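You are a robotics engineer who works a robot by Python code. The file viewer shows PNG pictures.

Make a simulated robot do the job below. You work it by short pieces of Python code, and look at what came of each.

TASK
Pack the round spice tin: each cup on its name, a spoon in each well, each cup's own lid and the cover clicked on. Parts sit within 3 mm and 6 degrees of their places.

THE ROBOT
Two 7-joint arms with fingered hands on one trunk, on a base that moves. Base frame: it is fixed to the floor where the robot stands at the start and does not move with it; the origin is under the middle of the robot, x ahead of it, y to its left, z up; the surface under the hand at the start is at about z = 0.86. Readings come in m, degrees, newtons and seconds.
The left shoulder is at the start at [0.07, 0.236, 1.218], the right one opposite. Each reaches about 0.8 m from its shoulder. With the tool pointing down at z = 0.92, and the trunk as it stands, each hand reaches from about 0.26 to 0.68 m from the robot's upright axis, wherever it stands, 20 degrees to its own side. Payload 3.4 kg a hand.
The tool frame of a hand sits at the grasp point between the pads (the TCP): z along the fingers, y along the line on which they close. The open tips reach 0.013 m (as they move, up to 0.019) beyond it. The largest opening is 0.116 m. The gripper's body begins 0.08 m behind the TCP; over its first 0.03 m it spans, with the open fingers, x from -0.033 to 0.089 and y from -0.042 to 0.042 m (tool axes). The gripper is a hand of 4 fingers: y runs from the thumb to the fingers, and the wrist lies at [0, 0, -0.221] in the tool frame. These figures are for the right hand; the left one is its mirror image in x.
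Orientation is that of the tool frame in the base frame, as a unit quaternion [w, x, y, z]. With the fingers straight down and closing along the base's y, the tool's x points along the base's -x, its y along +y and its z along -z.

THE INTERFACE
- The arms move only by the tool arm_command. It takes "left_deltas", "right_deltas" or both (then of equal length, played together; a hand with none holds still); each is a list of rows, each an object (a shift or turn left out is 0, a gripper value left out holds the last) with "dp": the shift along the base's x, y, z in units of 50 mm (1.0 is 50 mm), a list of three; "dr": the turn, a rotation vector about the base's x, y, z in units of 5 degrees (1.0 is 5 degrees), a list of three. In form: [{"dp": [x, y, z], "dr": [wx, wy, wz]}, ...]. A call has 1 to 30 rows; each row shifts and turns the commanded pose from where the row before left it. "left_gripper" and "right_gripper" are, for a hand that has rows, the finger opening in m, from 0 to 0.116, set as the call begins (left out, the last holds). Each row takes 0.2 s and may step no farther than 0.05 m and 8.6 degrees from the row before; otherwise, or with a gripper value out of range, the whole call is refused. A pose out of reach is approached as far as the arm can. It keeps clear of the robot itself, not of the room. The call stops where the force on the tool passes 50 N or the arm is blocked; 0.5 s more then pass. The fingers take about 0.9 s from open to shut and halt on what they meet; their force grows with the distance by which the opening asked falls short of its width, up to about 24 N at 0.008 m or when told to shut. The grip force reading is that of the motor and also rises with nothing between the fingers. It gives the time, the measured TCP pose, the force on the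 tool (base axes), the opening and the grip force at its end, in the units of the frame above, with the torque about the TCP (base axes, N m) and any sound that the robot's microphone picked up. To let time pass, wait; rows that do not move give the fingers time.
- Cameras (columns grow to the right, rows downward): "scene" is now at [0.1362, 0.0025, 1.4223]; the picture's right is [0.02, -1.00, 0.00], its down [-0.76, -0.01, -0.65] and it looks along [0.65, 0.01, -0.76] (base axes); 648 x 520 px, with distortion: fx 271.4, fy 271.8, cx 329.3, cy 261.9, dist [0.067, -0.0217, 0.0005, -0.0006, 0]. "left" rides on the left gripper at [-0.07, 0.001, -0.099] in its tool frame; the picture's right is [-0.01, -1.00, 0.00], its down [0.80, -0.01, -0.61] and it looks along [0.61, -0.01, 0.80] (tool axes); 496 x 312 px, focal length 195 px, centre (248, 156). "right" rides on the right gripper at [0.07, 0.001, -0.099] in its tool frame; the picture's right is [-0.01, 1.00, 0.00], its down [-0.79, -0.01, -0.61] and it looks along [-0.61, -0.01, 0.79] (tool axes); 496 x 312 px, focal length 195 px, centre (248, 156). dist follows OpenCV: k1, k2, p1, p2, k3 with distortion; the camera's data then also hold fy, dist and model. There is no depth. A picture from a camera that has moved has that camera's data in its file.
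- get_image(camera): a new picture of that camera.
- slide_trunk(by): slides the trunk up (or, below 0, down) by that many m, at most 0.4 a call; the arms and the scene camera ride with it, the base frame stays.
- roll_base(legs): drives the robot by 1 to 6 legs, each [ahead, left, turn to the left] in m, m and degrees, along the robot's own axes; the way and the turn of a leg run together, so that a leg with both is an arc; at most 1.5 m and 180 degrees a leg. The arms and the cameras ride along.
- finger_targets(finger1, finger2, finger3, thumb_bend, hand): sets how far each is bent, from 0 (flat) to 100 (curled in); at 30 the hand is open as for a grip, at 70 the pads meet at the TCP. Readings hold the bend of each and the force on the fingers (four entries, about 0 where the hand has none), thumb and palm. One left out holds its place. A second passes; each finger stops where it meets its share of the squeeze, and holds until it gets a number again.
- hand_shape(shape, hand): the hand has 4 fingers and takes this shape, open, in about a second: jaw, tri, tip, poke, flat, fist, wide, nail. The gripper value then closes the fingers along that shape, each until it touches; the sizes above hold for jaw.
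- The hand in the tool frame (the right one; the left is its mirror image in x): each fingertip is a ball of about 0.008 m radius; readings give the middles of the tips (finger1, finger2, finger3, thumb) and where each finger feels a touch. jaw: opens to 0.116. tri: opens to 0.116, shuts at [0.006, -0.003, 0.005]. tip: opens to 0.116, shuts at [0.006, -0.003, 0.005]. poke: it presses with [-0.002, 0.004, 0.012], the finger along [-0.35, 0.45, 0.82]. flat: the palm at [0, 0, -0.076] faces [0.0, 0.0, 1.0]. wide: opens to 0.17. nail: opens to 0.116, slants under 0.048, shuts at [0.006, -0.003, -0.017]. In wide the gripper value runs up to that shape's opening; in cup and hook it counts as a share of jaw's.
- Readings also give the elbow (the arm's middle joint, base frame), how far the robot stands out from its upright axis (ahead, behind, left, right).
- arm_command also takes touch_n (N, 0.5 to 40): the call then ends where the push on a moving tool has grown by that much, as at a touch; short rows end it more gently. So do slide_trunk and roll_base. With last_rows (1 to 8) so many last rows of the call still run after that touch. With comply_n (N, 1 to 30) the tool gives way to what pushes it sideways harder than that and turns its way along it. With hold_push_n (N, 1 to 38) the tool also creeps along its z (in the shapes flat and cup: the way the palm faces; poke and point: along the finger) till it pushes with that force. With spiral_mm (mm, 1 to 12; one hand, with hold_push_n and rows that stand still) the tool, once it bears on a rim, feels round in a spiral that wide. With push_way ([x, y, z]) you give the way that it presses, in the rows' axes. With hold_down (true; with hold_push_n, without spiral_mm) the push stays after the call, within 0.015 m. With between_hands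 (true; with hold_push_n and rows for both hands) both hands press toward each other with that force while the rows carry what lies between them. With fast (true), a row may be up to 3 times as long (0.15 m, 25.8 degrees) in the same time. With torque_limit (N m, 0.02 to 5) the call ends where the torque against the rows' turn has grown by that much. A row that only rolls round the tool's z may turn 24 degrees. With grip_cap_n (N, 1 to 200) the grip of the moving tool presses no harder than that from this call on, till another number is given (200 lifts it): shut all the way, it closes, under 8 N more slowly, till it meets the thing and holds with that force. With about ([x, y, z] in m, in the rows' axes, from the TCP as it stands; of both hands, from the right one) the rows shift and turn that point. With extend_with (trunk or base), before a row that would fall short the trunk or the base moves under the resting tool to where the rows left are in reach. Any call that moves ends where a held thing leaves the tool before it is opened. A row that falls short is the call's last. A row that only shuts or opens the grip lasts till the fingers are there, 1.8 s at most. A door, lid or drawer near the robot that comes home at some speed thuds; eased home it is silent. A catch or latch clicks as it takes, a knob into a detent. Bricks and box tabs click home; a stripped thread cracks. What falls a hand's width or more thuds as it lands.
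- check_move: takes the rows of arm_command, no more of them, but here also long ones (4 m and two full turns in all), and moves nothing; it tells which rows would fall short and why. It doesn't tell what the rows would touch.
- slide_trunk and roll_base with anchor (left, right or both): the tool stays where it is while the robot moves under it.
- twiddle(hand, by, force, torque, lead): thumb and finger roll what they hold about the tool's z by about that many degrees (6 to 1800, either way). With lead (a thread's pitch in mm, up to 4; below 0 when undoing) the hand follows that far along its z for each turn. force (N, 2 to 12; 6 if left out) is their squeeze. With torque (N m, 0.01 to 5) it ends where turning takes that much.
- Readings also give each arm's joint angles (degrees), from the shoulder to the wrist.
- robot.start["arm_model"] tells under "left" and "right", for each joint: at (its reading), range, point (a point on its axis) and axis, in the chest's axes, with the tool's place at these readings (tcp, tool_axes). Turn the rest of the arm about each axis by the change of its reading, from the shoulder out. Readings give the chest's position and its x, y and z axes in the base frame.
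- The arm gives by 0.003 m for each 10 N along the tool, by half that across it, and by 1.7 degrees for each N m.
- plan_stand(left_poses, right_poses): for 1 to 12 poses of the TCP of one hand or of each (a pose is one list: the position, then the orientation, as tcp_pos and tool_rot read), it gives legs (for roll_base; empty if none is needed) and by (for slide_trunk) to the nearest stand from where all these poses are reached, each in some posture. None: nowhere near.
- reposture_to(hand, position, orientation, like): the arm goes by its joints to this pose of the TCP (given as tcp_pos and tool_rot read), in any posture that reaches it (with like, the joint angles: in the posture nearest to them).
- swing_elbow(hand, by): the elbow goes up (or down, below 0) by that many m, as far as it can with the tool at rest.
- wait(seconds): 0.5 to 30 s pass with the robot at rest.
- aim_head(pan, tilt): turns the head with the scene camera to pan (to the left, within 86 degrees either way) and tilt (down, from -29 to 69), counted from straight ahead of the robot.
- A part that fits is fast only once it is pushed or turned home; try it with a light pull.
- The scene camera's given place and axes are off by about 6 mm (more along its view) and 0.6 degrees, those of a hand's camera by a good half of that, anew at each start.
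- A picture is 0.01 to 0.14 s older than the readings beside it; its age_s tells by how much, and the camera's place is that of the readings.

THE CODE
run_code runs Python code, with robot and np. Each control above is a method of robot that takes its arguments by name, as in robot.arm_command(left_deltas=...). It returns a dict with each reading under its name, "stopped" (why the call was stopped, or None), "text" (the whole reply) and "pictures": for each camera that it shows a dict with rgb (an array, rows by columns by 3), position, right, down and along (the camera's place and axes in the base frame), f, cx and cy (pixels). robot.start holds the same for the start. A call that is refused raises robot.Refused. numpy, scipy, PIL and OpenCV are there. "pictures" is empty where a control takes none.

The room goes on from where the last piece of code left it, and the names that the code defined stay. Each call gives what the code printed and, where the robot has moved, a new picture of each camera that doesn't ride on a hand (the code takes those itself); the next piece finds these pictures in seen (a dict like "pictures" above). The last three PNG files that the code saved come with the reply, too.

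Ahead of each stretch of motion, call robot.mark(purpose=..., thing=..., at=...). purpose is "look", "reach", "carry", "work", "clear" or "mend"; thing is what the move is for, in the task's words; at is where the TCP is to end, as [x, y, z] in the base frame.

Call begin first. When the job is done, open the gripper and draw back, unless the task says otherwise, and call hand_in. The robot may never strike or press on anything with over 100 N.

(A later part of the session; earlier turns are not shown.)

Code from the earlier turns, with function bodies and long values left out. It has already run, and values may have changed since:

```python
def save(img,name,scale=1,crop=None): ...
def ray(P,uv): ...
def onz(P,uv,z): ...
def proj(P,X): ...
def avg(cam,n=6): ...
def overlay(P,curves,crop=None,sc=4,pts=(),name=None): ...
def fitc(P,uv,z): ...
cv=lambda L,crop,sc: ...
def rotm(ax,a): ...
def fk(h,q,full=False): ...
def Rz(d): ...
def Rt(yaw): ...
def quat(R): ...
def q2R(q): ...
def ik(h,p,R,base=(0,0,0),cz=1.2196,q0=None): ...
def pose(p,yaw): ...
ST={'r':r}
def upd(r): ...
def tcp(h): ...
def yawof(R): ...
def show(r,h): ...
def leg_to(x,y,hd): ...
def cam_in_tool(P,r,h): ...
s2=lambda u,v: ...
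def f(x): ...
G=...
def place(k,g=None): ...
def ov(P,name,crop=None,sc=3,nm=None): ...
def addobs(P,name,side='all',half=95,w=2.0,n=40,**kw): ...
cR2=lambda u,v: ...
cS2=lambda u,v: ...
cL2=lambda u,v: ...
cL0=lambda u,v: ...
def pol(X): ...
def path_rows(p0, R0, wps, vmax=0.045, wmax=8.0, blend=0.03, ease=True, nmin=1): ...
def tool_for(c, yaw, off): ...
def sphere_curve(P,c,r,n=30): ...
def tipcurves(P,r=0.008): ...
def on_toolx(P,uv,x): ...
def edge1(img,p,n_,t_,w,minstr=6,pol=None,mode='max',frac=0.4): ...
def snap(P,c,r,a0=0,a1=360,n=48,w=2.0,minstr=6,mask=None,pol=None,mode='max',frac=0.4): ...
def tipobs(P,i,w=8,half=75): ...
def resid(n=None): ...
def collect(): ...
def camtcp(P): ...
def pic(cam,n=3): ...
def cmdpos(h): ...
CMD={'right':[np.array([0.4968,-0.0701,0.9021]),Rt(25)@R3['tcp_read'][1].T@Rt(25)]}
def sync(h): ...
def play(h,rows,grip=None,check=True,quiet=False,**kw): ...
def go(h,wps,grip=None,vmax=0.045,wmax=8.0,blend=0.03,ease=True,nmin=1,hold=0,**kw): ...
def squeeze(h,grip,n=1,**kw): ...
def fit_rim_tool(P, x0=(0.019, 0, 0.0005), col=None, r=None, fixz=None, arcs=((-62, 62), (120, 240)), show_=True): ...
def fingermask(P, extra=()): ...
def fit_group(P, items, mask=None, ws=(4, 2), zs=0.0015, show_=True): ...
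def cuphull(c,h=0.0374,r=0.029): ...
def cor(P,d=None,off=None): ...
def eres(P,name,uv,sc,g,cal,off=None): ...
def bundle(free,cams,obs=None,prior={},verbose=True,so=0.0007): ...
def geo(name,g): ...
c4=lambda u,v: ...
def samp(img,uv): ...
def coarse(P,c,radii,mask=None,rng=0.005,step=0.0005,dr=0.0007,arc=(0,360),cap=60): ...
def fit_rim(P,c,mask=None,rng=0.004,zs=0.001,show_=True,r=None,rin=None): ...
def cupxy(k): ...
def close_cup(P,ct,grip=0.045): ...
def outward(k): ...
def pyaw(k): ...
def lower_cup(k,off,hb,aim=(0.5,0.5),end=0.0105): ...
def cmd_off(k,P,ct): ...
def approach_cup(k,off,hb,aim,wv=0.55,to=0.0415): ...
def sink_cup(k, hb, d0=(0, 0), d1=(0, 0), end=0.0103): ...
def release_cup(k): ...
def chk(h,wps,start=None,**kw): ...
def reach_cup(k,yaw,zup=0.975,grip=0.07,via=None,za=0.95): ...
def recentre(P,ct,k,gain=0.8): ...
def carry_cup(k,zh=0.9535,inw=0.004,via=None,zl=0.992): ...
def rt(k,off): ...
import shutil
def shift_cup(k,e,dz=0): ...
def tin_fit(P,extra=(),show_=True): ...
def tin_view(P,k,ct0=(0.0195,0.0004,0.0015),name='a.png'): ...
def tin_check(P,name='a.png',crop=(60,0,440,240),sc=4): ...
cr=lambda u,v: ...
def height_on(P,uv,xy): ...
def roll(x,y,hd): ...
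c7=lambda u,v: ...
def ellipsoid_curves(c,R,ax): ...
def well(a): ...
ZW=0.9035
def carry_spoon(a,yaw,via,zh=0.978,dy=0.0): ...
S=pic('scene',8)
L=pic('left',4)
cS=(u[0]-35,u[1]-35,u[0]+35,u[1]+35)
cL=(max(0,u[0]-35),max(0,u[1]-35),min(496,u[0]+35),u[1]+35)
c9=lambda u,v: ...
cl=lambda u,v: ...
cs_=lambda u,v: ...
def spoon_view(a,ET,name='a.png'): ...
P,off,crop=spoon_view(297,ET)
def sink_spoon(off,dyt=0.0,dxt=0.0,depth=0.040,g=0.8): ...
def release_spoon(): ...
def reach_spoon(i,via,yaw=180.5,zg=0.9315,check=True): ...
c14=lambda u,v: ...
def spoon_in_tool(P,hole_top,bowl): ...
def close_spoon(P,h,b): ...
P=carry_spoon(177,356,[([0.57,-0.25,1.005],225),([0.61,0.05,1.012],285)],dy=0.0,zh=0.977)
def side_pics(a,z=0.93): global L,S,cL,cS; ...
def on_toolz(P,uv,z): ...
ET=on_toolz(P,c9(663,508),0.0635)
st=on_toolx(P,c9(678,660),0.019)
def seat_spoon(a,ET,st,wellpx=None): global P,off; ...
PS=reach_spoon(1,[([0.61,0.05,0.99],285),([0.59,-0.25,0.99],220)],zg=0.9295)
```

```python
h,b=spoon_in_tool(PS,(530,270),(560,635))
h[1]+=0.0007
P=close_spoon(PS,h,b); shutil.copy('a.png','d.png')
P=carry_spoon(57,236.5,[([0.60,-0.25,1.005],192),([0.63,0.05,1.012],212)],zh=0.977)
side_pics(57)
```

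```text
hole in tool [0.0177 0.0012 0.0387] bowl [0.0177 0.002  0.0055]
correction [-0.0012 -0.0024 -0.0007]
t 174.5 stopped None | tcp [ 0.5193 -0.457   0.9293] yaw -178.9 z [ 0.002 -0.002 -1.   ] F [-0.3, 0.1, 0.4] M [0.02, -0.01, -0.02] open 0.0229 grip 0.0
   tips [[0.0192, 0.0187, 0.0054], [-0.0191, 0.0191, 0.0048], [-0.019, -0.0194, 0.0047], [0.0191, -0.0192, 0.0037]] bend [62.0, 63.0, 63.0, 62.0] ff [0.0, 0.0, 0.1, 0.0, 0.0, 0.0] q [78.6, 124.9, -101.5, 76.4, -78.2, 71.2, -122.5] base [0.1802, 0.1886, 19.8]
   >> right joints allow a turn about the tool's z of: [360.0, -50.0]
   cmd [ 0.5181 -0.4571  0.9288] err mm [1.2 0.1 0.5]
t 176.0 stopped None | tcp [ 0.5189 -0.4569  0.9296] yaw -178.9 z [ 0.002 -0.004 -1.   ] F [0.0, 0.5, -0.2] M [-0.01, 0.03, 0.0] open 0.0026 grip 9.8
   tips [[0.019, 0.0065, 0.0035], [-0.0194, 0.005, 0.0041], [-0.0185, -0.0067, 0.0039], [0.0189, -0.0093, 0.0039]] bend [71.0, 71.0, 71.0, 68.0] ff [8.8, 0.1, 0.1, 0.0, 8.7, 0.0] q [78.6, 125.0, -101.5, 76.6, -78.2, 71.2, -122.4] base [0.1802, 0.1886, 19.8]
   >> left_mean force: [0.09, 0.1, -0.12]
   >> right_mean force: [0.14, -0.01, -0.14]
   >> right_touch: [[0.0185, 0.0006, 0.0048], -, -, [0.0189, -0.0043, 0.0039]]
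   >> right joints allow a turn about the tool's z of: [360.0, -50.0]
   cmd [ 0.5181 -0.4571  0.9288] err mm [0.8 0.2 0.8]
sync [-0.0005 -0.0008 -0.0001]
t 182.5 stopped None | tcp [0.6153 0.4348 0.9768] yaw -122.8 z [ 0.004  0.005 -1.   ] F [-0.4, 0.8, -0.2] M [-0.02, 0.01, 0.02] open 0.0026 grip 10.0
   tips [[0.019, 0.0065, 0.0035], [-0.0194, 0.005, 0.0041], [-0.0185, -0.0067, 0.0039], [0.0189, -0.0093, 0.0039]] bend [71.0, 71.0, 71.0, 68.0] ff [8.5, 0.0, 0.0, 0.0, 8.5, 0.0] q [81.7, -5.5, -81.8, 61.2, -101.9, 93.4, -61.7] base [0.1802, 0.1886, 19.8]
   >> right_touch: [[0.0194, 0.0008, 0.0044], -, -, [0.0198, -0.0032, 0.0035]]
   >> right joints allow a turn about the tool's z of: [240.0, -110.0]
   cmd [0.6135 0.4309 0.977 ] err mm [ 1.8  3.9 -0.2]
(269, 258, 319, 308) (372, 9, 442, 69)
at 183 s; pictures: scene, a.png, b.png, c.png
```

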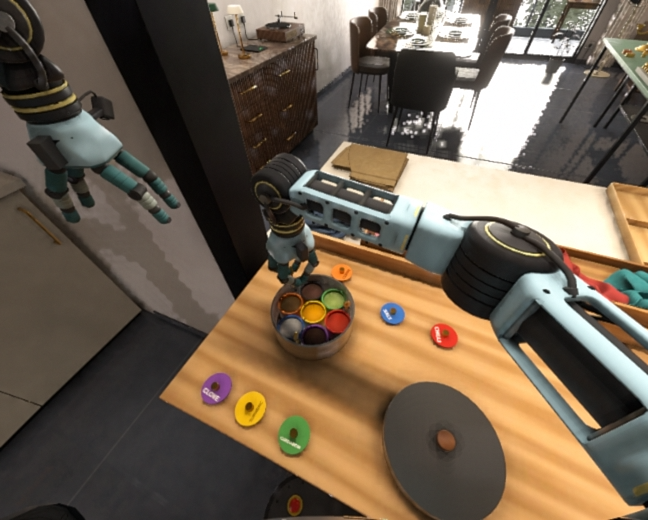

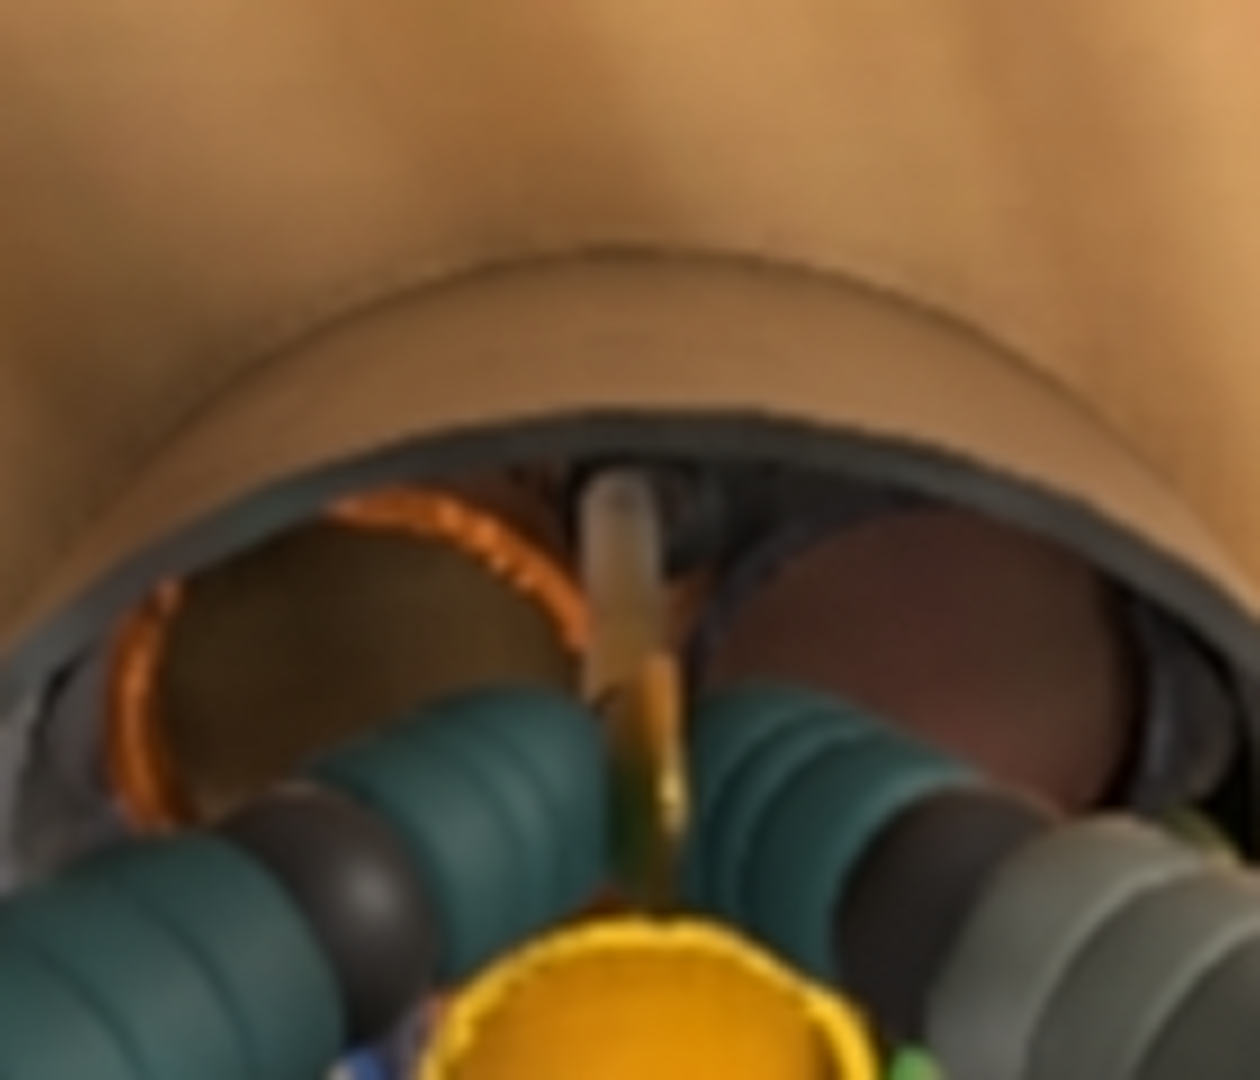

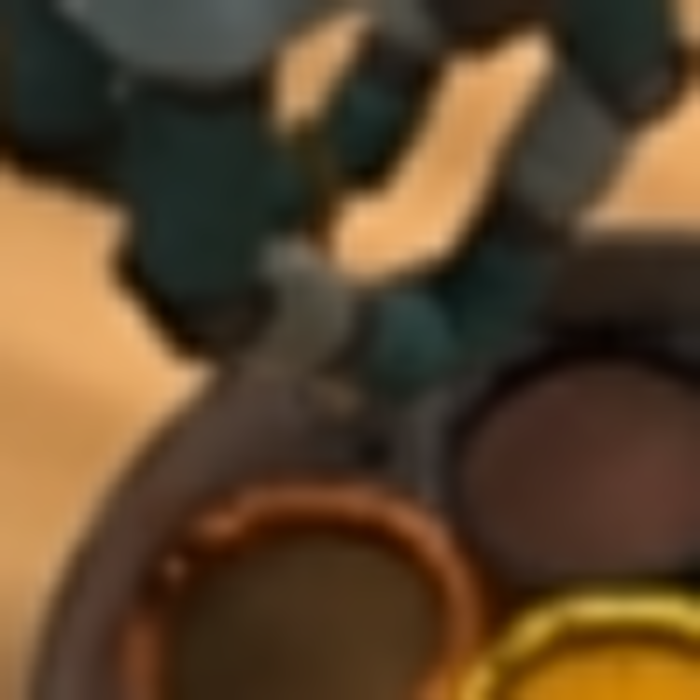

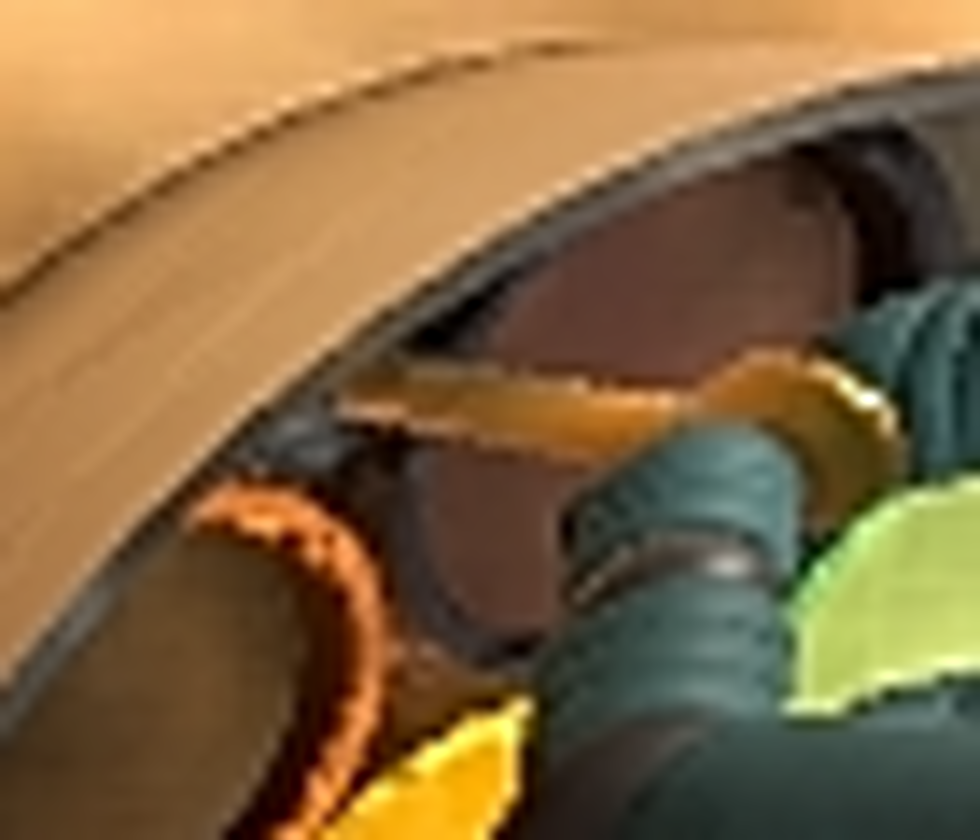

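```python
ET=on_toolz(P,c9(618,501),0.0635); st=on_toolx(P,c9(625,650),0.019); print(ET,st)
seat_spoon(57,ET,st)
```

```text
[ 0.0196 -0.0019  0.0635] [ 0.019  -0.0013  0.03  ]
shift mm [1.28 0.73 0.1 ] [(118, -0.0, 0.11)]
end-well [-0.0264  4.5623 10.5924]
t 183.5 stopped None | tcp [0.6131 0.4288 0.9702] yaw -122.8 z [ 0.004  0.005 -1.   ] F [0.6, -0.4, 0.3] M [0.04, -0.01, 0.01] open 0.0026 grip 10.1
   tips [[0.019, 0.0065, 0.0035], [-0.0194, 0.005, 0.0041], [-0.0185, -0.0067, 0.0039], [0.0189, -0.0093, 0.0039]] bend [71.0, 71.0, 71.0, 68.0] ff [8.5, 0.0, 0.1, 0.1, 8.5, 0.0] q [80.8, -3.8, -82.3, 63.8, -102.2, 92.9, -60.8] base [0.1802, 0.1886, 19.8]
   >> right_touch: [[0.0188, 0.002, 0.0042], -, -, [0.0193, -0.0035, 0.0041]]
   >> right joints allow a turn about the tool's z of: [240.0, -110.0]
   cmd [0.6135 0.427  0.9694] err mm [-0.4  1.8  0.8]
shift mm [0.44 1.57 1.54] [(126, 0.01, 0.12)]
end-well mm [-1.3 -1.7  3.1] in tool [-2.1 -0.2 -3.1]
crop (np.int64(220), np.int64(57), np.int64(276), np.int64(130))
at 184 s; pictures: scene, b.png
```

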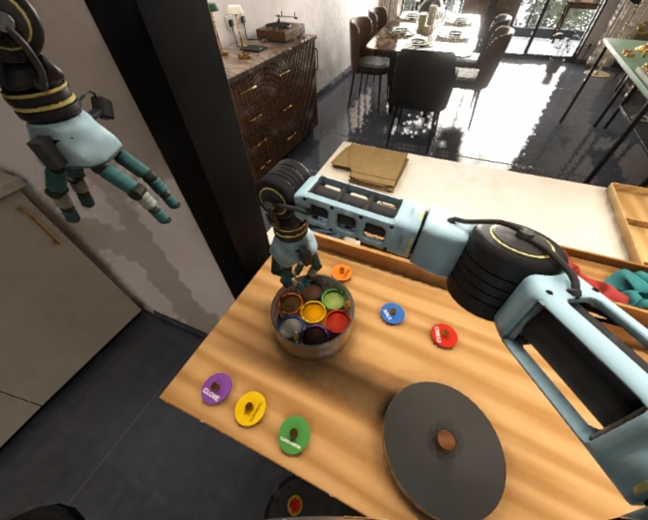

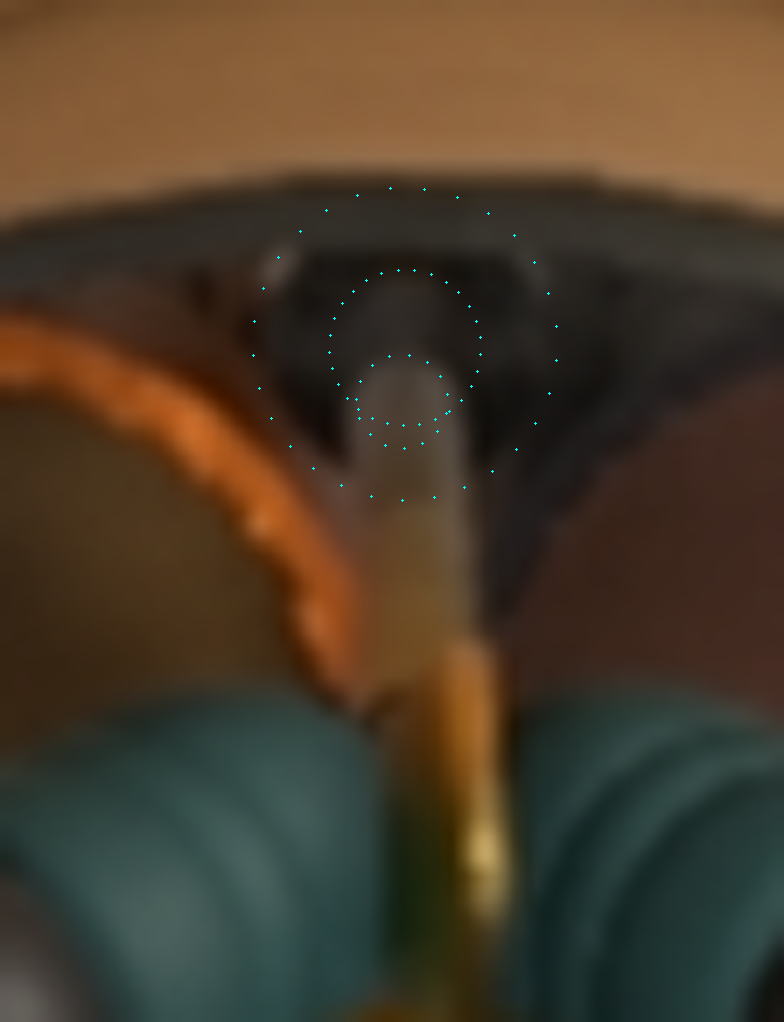

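```python
r=play('right',[{'dp':(np.r_[-off[:2],-0.0005]/0.05).tolist()}],check=False)
P,off,crop=spoon_view(57,ET,'b.png')
if np.linalg.norm(off[:2])<0.0014:
    P=sink_spoon(off,dyt=-(st[1]-ET[1])*0.9,depth=0.0385)
```

```text
t 184.1 stopped None | tcp [0.6162 0.4293 0.9702] yaw -122.8 z [ 0.004  0.005 -1.   ] F [1.0, 0.1, -0.1] M [-0.02, 0.0, 0.02] open 0.0026 grip 9.9
   tips [[0.019, 0.0065, 0.0035], [-0.0194, 0.005, 0.0041], [-0.0185, -0.0067, 0.0039], [0.0189, -0.0093, 0.0039]] bend [71.0, 71.0, 71.0, 68.0] ff [8.5, 0.1, 0.0, 0.0, 8.5, 0.0] q [80.8, -4.4, -82.3, 62.5, -102.2, 92.7, -61.4] base [0.1802, 0.1886, 19.8]
   >> right_touch: [[0.019, 0.0018, 0.0047], -, -, [0.0186, -0.0027, 0.0037]]
   >> right joints allow a turn about the tool's z of: [240.0, -110.0]
   cmd [0.6148 0.4287 0.9689] err mm [1.4 0.6 1.3]
shift mm [0.3  1.64 1.42] [(124, 0.0, 0.12)]
end-well mm [0.  0.3 2.6] in tool [ 0.3 -0.1 -2.6]
crop (np.int64(220), np.int64(57), np.int64(276), np.int64(130))
resync [0.0001 0.0004 0.0011]
t 187.3 stopped stopped in row 10 (right hand): the force on the tool changed by as much as was asked; the commanded pose now lies on the row's line, as far along as the tool got | tcp [0.6139 0.4296 0.9288] yaw -122.8 z [ 0.003  0.006 -1.   ] F [0.1, 0.8, 0.6] M [0.0, 0.0, 0.0] open 0.0028 grip 9.7
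   tips [[0.019, 0.0065, 0.0035], [-0.0194, 0.005, 0.0041], [-0.0185, -0.0067, 0.0039], [0.0189, -0.0093, 0.0039]] bend [71.0, 71.0, 71.0, 68.0] ff [9.2, 0.1, 0.1, 0.1, 9.3, 0.0] q [77.3, -4.4, -85.1, 61.6, -104.2, 88.6, -61.8] base [0.1802, 0.1886, 19.8]
   >> right_touch: [[0.0185, 0.0025, 0.0042], -, -, [0.0185, -0.0028, 0.0032]]
   >> right joints allow a turn about the tool's z of: [240.0, -110.0]
   >> stopped in row 10 (right hand): the force on the tool changed by as much as was asked; the commanded pose now lies on the row's line, as far along as the tool got
   cmd [0.6144 0.4292 0.929 ] err mm [-0.5  0.4 -0.2]
shift mm [0.32 2.19 0.78] [(103, -0.01, 0.14)]
end above floor mm -0.2718520932436519
at 187 s; pictures: scene, b.png, a.png
```

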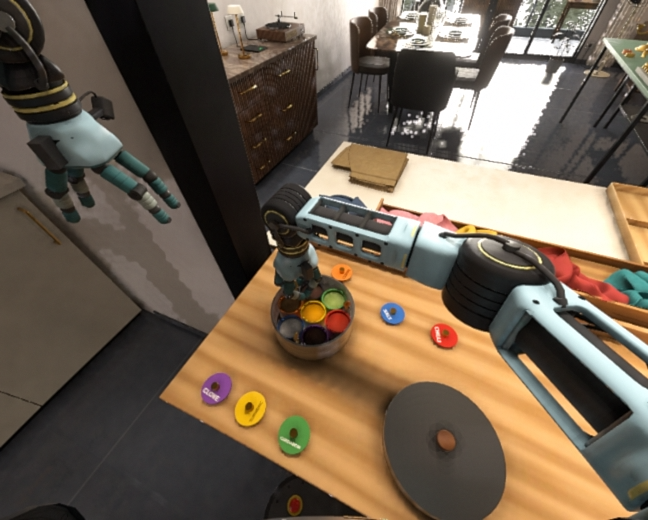

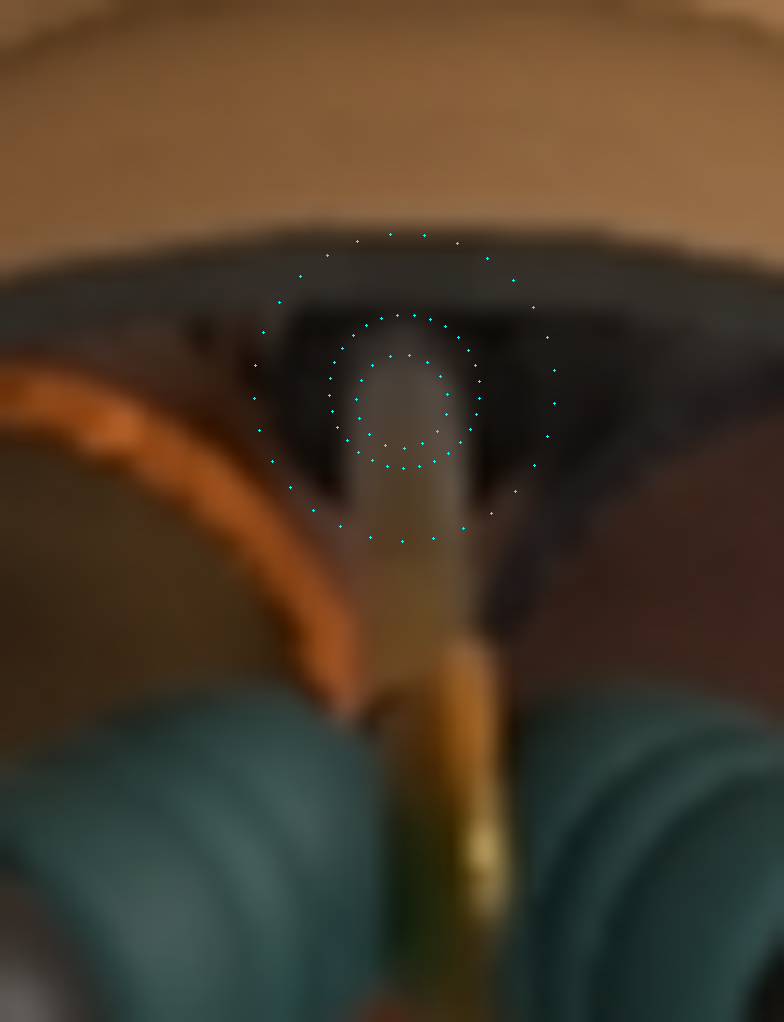

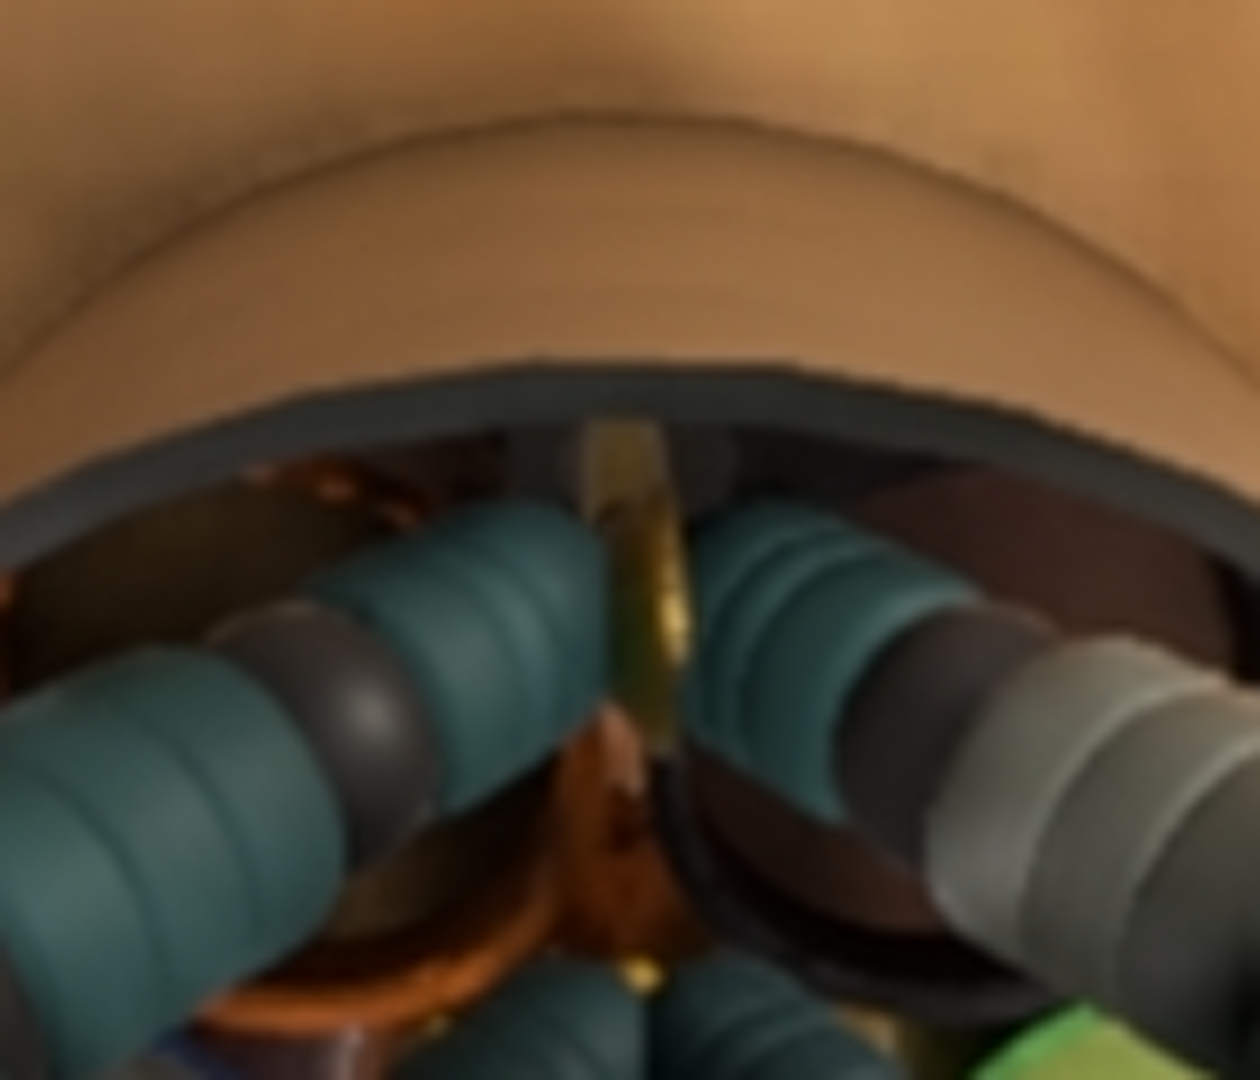

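```python
print(G)
print(tcp('right'), CMD, ST)
```

```text
{'zt': np.float64(0.8630320817688928), 'zf': np.float64(0.8663322872482483), 'tx': np.float64(0.5842402017394622), 'ty': np.float64(0.38416260673025154), 'pitch': np.float64(0.05719218694888196), 'th': np.float64(27.221727576866698), 'rd': np.float64(0.02637651907957148), 'zr': np.float64(0.927065004846471), 'rr': np.float64(0.08944747064611944), 'zc': np.float64(0.9004129987950346), 'rc': np.float64(0.025804238257123014), 'zl': np.float64(0.869205283537441), 'rl': np.float64(0.027739468121640715), 'zv': np.float64(0.8881821222439034), 'rv': np.float64(0.09413149953019392), 'vx': np.float64(0.4453082503173981), 'vy': np.float64(0.09383314951070443), 'lGx': np.float64(0.36944103405967266), 'lGy': np.float64(0.32995049639201396), 'lYx': np.float64(0.3781177490358196), 'lYy': np.float64(0.42337793938315205), 'lPx': np.float64(0.38567691110216795), 'lPy': np.float64(0.5036716347168985), 'lBx': np.float64(0.6660439898120504), 'lBy': np.float64(0.21889921522534292), 'lRx': np.float64(0.6520564129714185), 'lRy': np.float64(0.10289898640206599), 'lOx': np.float64(0.7403737634774311), 'lOy': np.float64(0.37013514596231767), 'cGx': np.float64(0.38036177241054653), 'cGy': np.float64(-0.1131918389089838), 'cYx': np.float64(0.4807532127905788), 'cYy': np.float64(-0.07955917361310615), 'cPx': np.float64(0.6395289117379214), 'cPy': np.float64(-0.02827778477642723), 'cKx': np.float64(0.6336650412852717), 'cKy': np.float64(-0.15623132514671695), 'cRx': np.float64(0.594082788266584), 'cRy': np.float64(-0.2900467646147142), 'cOx': np.float64(0.6789344183996308), 'cOy': np.float64(-0.5011201832471142), 'cBx': np.float64(0.4407806066353475), 'cBy': np.float64(-0.23734065880500854), 'lKx': np.float64(0.6824514847962625), 'lKy': np.float64(-0.296669812003581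), 'rb': np.float64(0.007717980922053682), 'dzb': np.float64(-4.7059737784710906e-05), 'rcb': np.float64(0.02754103933562923), 'rC': np.float64(0.027816934819968483), 'rD': np.float64(0.026739911565070024)}
(array([0.6139, 0.4296, 0.9288]), array([[ 0.5413,  0.8409,  0.0034],
       [ 0.8408, -0.5413,  0.0064],
       [ 0.0072, -0.0006, -1.    ]])) {'right': [array([0.6144, 0.4292, 0.929 ]), array([[ 0.5519,  0.8339, -0.    ],
       [ 0.8339, -0.5519, -0.    ],
       [ 0.    ,  0.    , -1.    ]])]} {'r': {'stopped': "stopped in row 10 (right hand): the force on the tool changed by as much as was asked; the commanded pose now lies on the row's line, as far along as the tool got", 'text': "time_s: 187.3\nleft_tcp_pos: [0.5149, 0.6572, 1.163]\nleft_tool_rot: [-0.001, -0.173, 0.985, -0.001]\nleft_wrist_force: [0.6, 0.6, 0.7]\nleft_moment: [-0.01, -0.02, 0.01]\nleft_opening: 0.1161\nleft_finger_force: 0.1\nleft_shape: jaw\nleft_bend: [30.0, 30.0, 30.0, 30.0]\nleft_finger forces: [0.0, 0.0, 0.0, 0.0, 0.0, 0.0]\nleft_fingertips: [[-0.0187, 0.0663, 0.0044], [0.0193, 0.0661, 0.0051], [0.0188, -0.0665, 0.0047], [-0.0189, -0.0671, 0.0058]]\nleft_joint angles: [99.0, 59.8, -72.5, 92.2, -84.0, 115.0, -55.6]\nleft_elbow: [0.2407, 0.6954, 1.2531]\nright_tcp_pos: [0.6139, 0.4296, 0.9288]\nright_tool_rot: [-0.002, 0.878, 0.479, 0.003]\nright_wrist_force: [0.1, 0.8, 0.6]\nright_moment: [0.0, 0.0, 0.0]\nright_opening: 0.0028\nright_finger_force: 9.7\nright_shape: tip\nright_bend: [71.0, 71.0, 71.0, 68.0]\nright_finger forces: [9.2, 0.1, 0.1, 0.1, 9.3, 0.0]\nright_fingertips: [[0.019, 0.0065, 0.0035], [-0.0194, 0.005, 0.0041], [-0.0185, -0.0067, 0.0039], [0.0189, -0.0093, 0.0039]]\nright_touch: [[0.0185, 0.0025, 0.0042], -, -, [0.0185, -0.0028, 0.0032]]\nright_joint angles: [77.3, -4.4, -85.1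, 61.6, -104.2, 88.6, -61.8]\nright_elbow: [0.5582, 0.1243, 1.1658]\nright joints allow a turn about the tool's z of: [240.0, -110.0]\ntrunk travel left (down, up): [-0.728, 0.212]\nrobot x, y, heading: [0.1802, 0.1886, 19.8]\nstands out: [0.572, 0.263, 0.53, 0.291]\nchest position: [0.1837, 0.1897, 1.2203]\nchest axes: [[0.941, 0.3384, -0.0031], [-0.3385, 0.941, -0.0016], [0.0023, 0.0025, 1.0]]\nhead pan, tilt: [1.0, 49.1]\nstopped in row 10 (right hand): the force on the tool changed by as much as was asked; the commanded pose now lies on the row's line, as far along as the tool got", 'time_s': 187.3, 'left_tcp_pos': [0.5149, 0.6572, 1.163], 'left_tool_rot': [-0.001, -0.173, 0.985, -0.001], 'left_wrist_force': [0.6, 0.6, 0.7], 'left_moment': [-0.01, -0.02, 0.01], 'left_opening': 0.1161, 'left_finger_force': 0.1, 'left_shape': 'jaw', 'left_bend': [30.0, 30.0, 30.0, 30.0], 'left_finger forces': [0.0, 0.0, 0.0, 0.0, 0.0, 0.0], 'left_fingertips': [[-0.0187, 0.0663, 0.0044], [0.0193, 0.0661, 0.0051], [0.0188, -0.0665, 0.0047], [-0.0189, -0.0671, 0.0058]], 'left_joint angles': [99.0, 59.8, -72.5, 92.2, -84.0, 115.0, -55.6], 'left_elbow': [0.2407, 0.6954, 1.2531], 'right_tcp_pos': [0.6139, 0.4296, 0.9288], 'right_tool_rot': [-0.002, 0.878, 0.479, 0.003], 'right_wrist_force': [0.1, 0.8, 0.6], 'right_moment': [0.0, 0.0, 0.0], 'right_opening': 0.0028, 'right_finger_force': 9.7, 'right_shape': 'tip', 'right_bend': [71.0, 71.0, 71.0, 68.0], 'right_finger forces': [9.2, 0.1, 0.1, 0.1, 9.3, 0.0], 'right_fingertips': [[0.019, 0.0065, 0.0035], [-0.0194, 0.005, 0.0041], [-0.0185, -0.0067, 0.0039], [0.0189, -0.0093, 0.0039]], 'right_touch': [[0.0185, 0.0025, 0.0042], None, None, [0.0185, -0.0028, 0.0032]], 'right_joint angles': [77.3, -4.4, -85.1, 61.6, -104.2, 88.6, -61.8], 'right_elbow':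 [0.5582, 0.1243, 1.1658], "right joints allow a turn about the tool's z of": [240.0, -110.0], 'trunk travel left (down, up)': [-0.728, 0.212], 'robot x, y, heading': [0.1802, 0.1886, 19.8], 'stands out': [0.572, 0.263, 0.53, 0.291], 'chest position': [0.1837, 0.1897, 1.2203], 'chest axes': [[0.941, 0.3384, -0.0031], [-0.3385, 0.941, -0.0016], [0.0023, 0.0025, 1.0]], 'head pan, tilt': [1.0, 49.1], 'stopped in row 10 (right hand)': "the force on the tool changed by as much as was asked; the commanded pose now lies on the row's line, as far along as the tool got", 'pictures': {}}, 'yaw': np.float64(236.5), 'chk': {'stopped': None, 'text': 'every row is in reach\nright fingertips at the last pose, as now bent (base frame): [[0.433, -0.026, 0.96], [0.468, -0.01, 0.96], [0.524, -0.13, 0.96], [0.49, -0.146, 0.96]]', 'every row is in reach': '', 'right fingertips at the last pose, as now bent (base frame)': [[0.433, -0.026, 0.96], [0.468, -0.01, 0.96], [0.524, -0.13, 0.96], [0.49, -0.146, 0.96]], 'pictures': {}}, 'yawright': np.float64(236.5)}
at 187 s; pictures: none, as the robot has not moved
```

```python
release_spoon()
```

```text
t 188.2 stopped None | tcp [0.6135 0.4276 0.93  ] yaw -122.8 z [ 0.003  0.004 -1.   ] F [0.0, 0.0, 0.5] M [-0.01, -0.02, -0.01] open 0.0229 grip 0.0
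   tips [[0.0186, 0.0186, 0.0037], [-0.0196, 0.0179, 0.0036], [-0.0194, -0.0166, 0.004], [0.0194, -0.0207, 0.0033]] bend [63.0, 64.0, 64.0, 61.0] ff [0.0, 0.1, 0.0, 0.1, 0.0, 0.0] q [77.4, -4.2, -85.1, 62.0, -104.2, 88.8, -61.6] base [0.1802, 0.1886, 19.8]
   >> right joints allow a turn about the tool's z of: [240.0, -110.0]
   cmd [0.6144 0.4292 0.9302] err mm [-0.9 -1.6 -0.1]
at 188 s; pictures: scene, c.png
```

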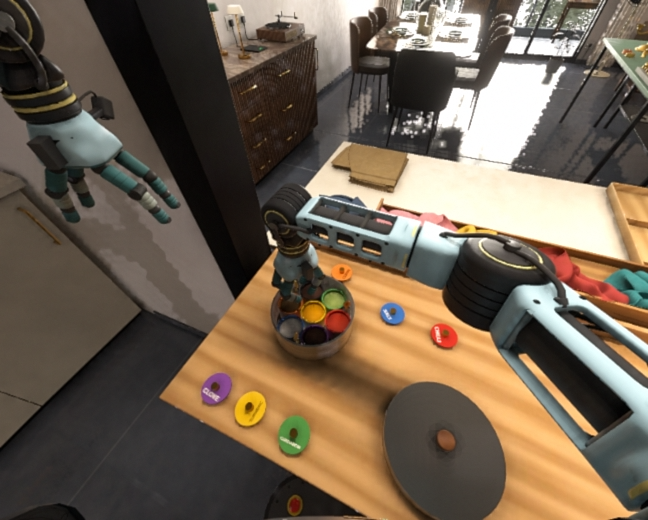

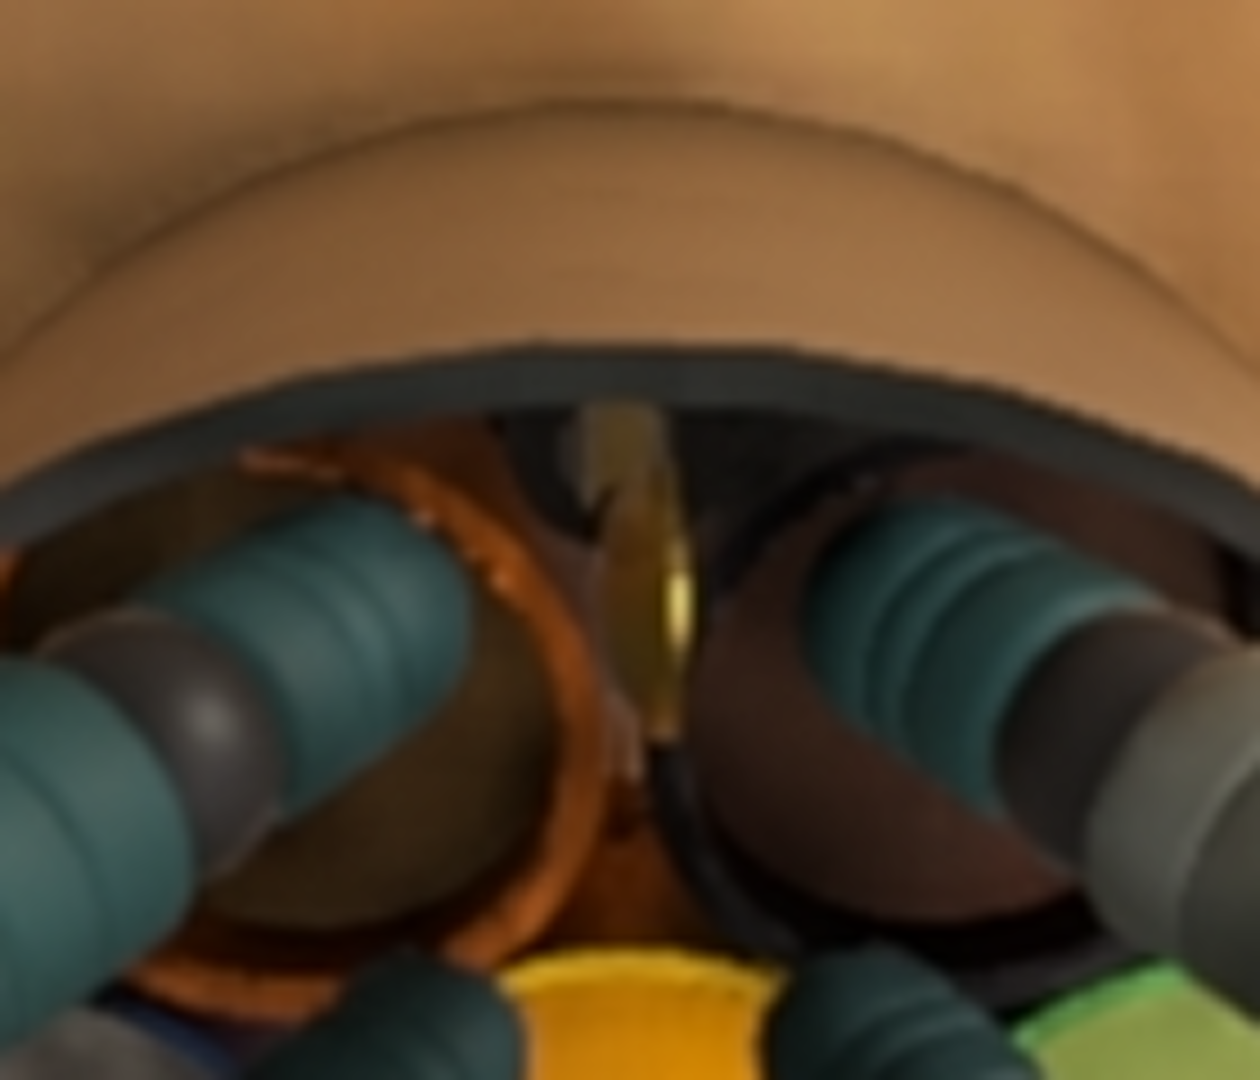

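```python
Ps=pic('scene',6); Pl=pic('left',6)
save(Ps['rgb'],'a.png',8,(185,360,325,470))
save(Ps['rgb'],'b.png',7,(290,250,470,360))
save(Pl['rgb'],'c.png',3)
```

```text
at 188 s; pictures: a.png, b.png, c.png
```

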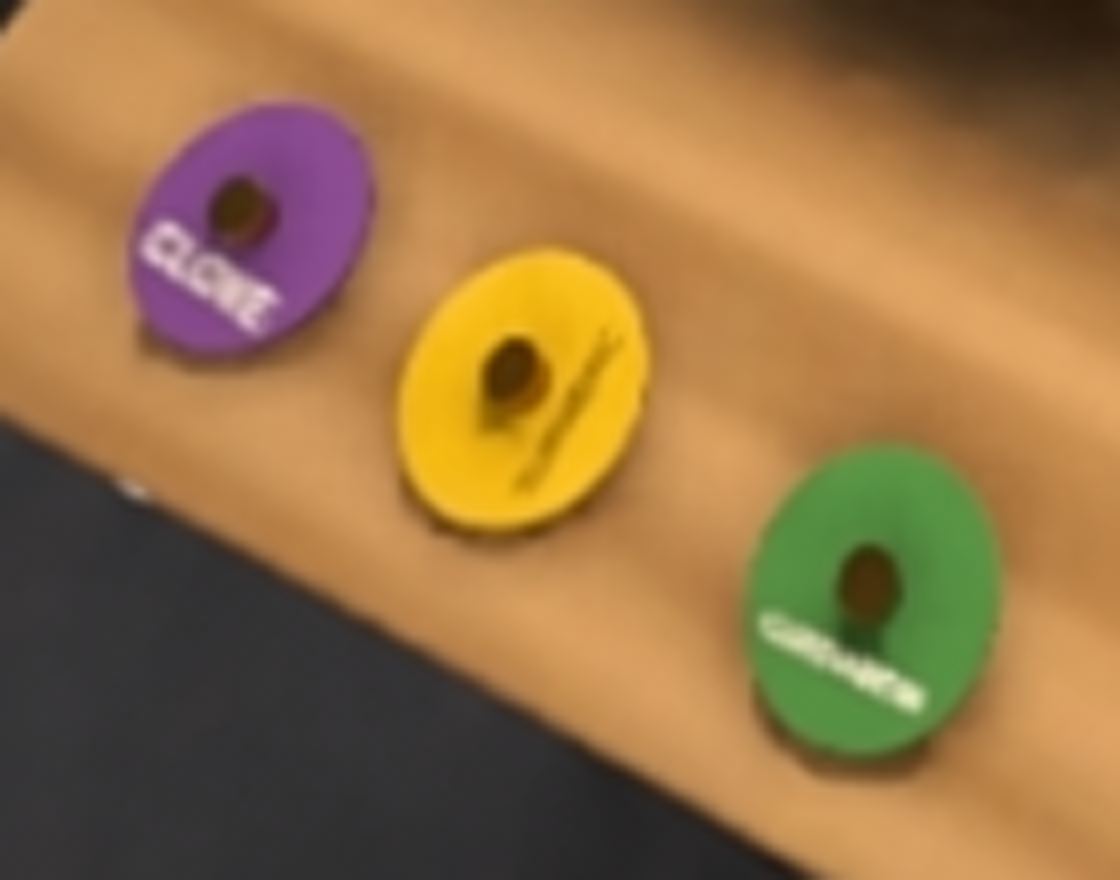

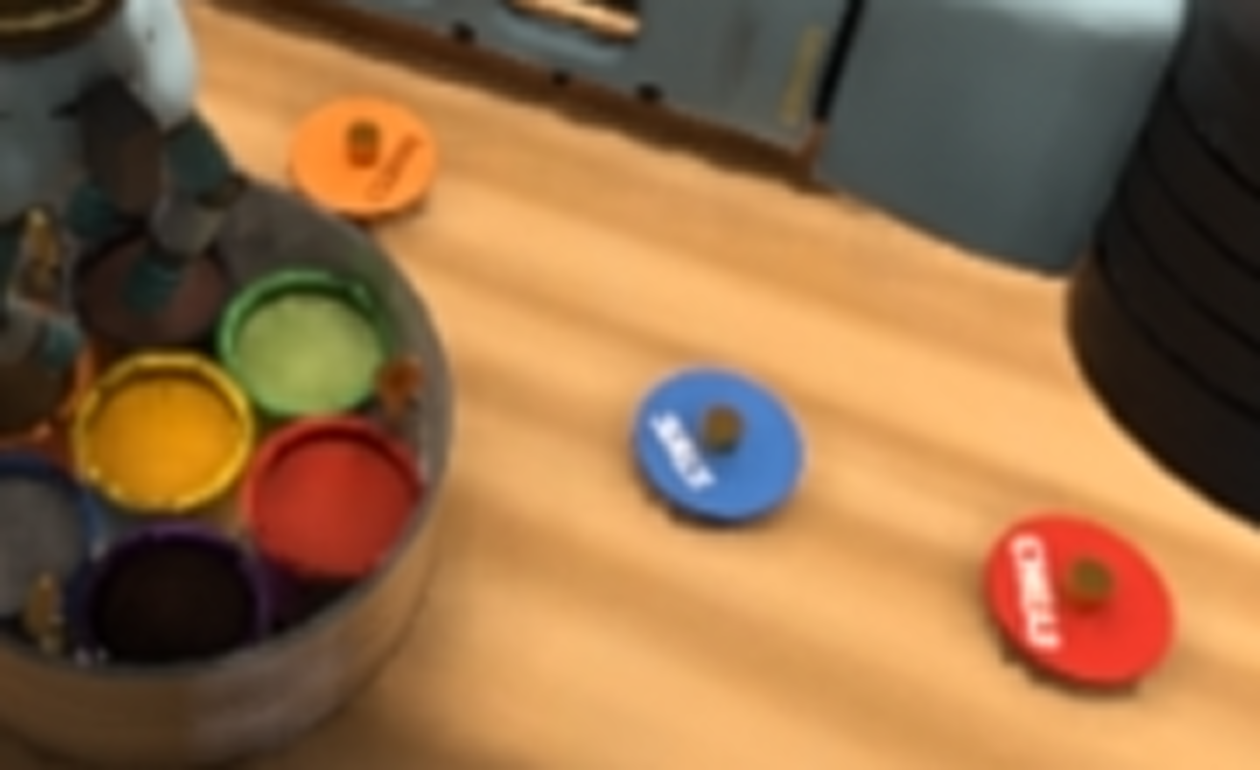

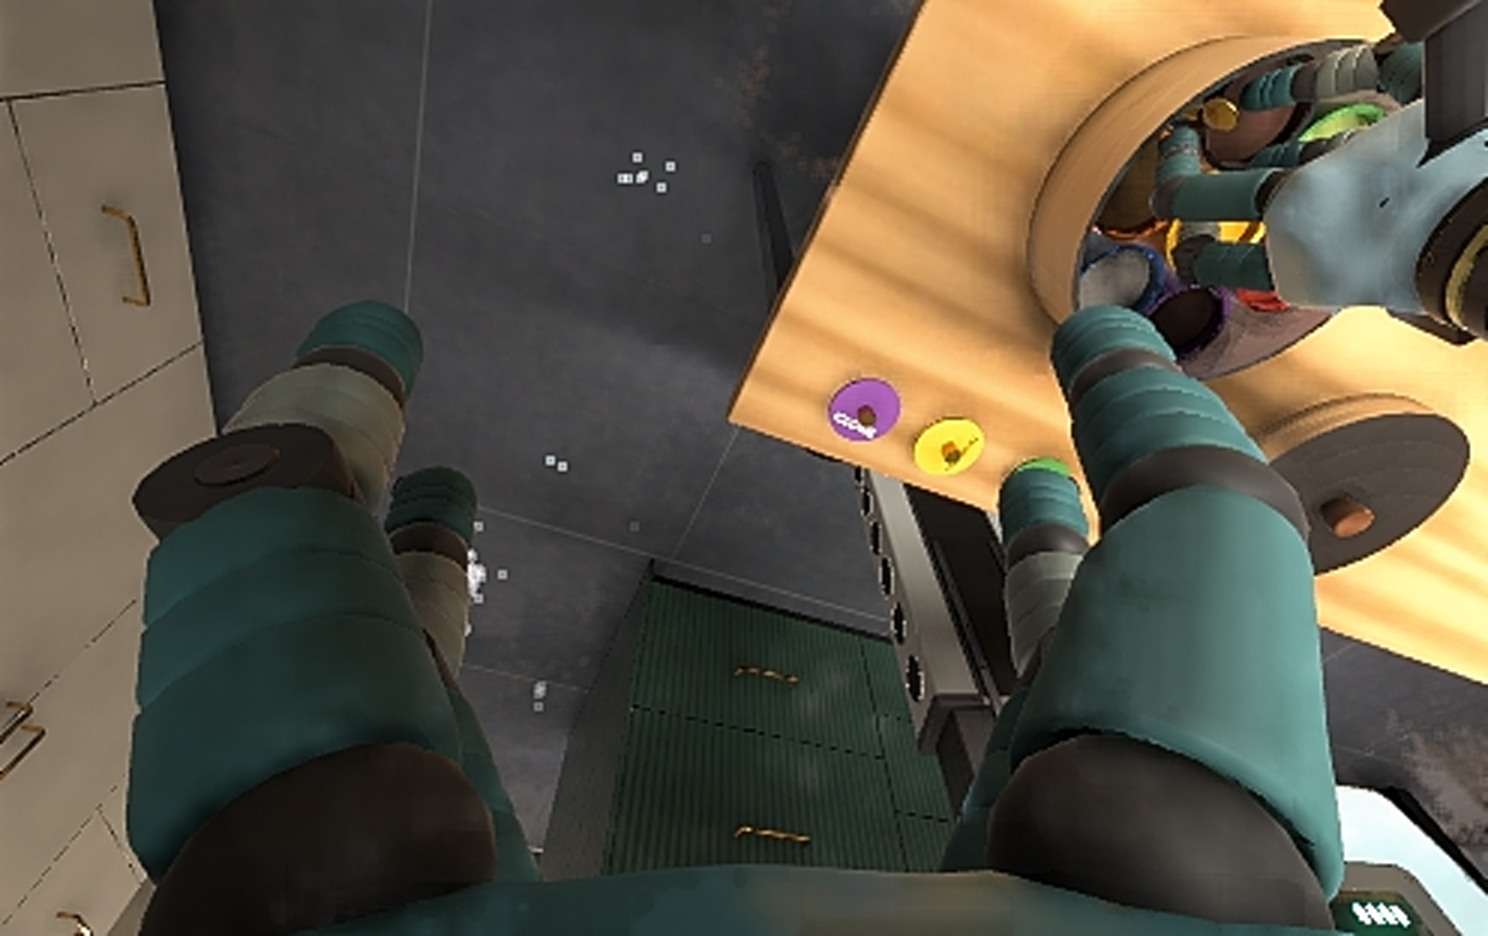

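```python
P=pic('right',4); overlay(cor(P),tipcurves(P),(0,0,496,312),3,name='a.png'); print(P['tips'])
Ps=pic('scene',4); save(Ps['rgb'],'b.png',8,(250,220,370,370))
Pl=pic('left',4); save(Pl['rgb'],'c.png',9,(350,0,496,130))
```

```text
[[ 0.0186  0.0186  0.0037]
 [-0.0196  0.0179  0.0036]
 [-0.0194 -0.0166  0.004 ]
 [ 0.0194 -0.0207  0.0033]]
at 188 s; pictures: a.png, b.png, c.png
```

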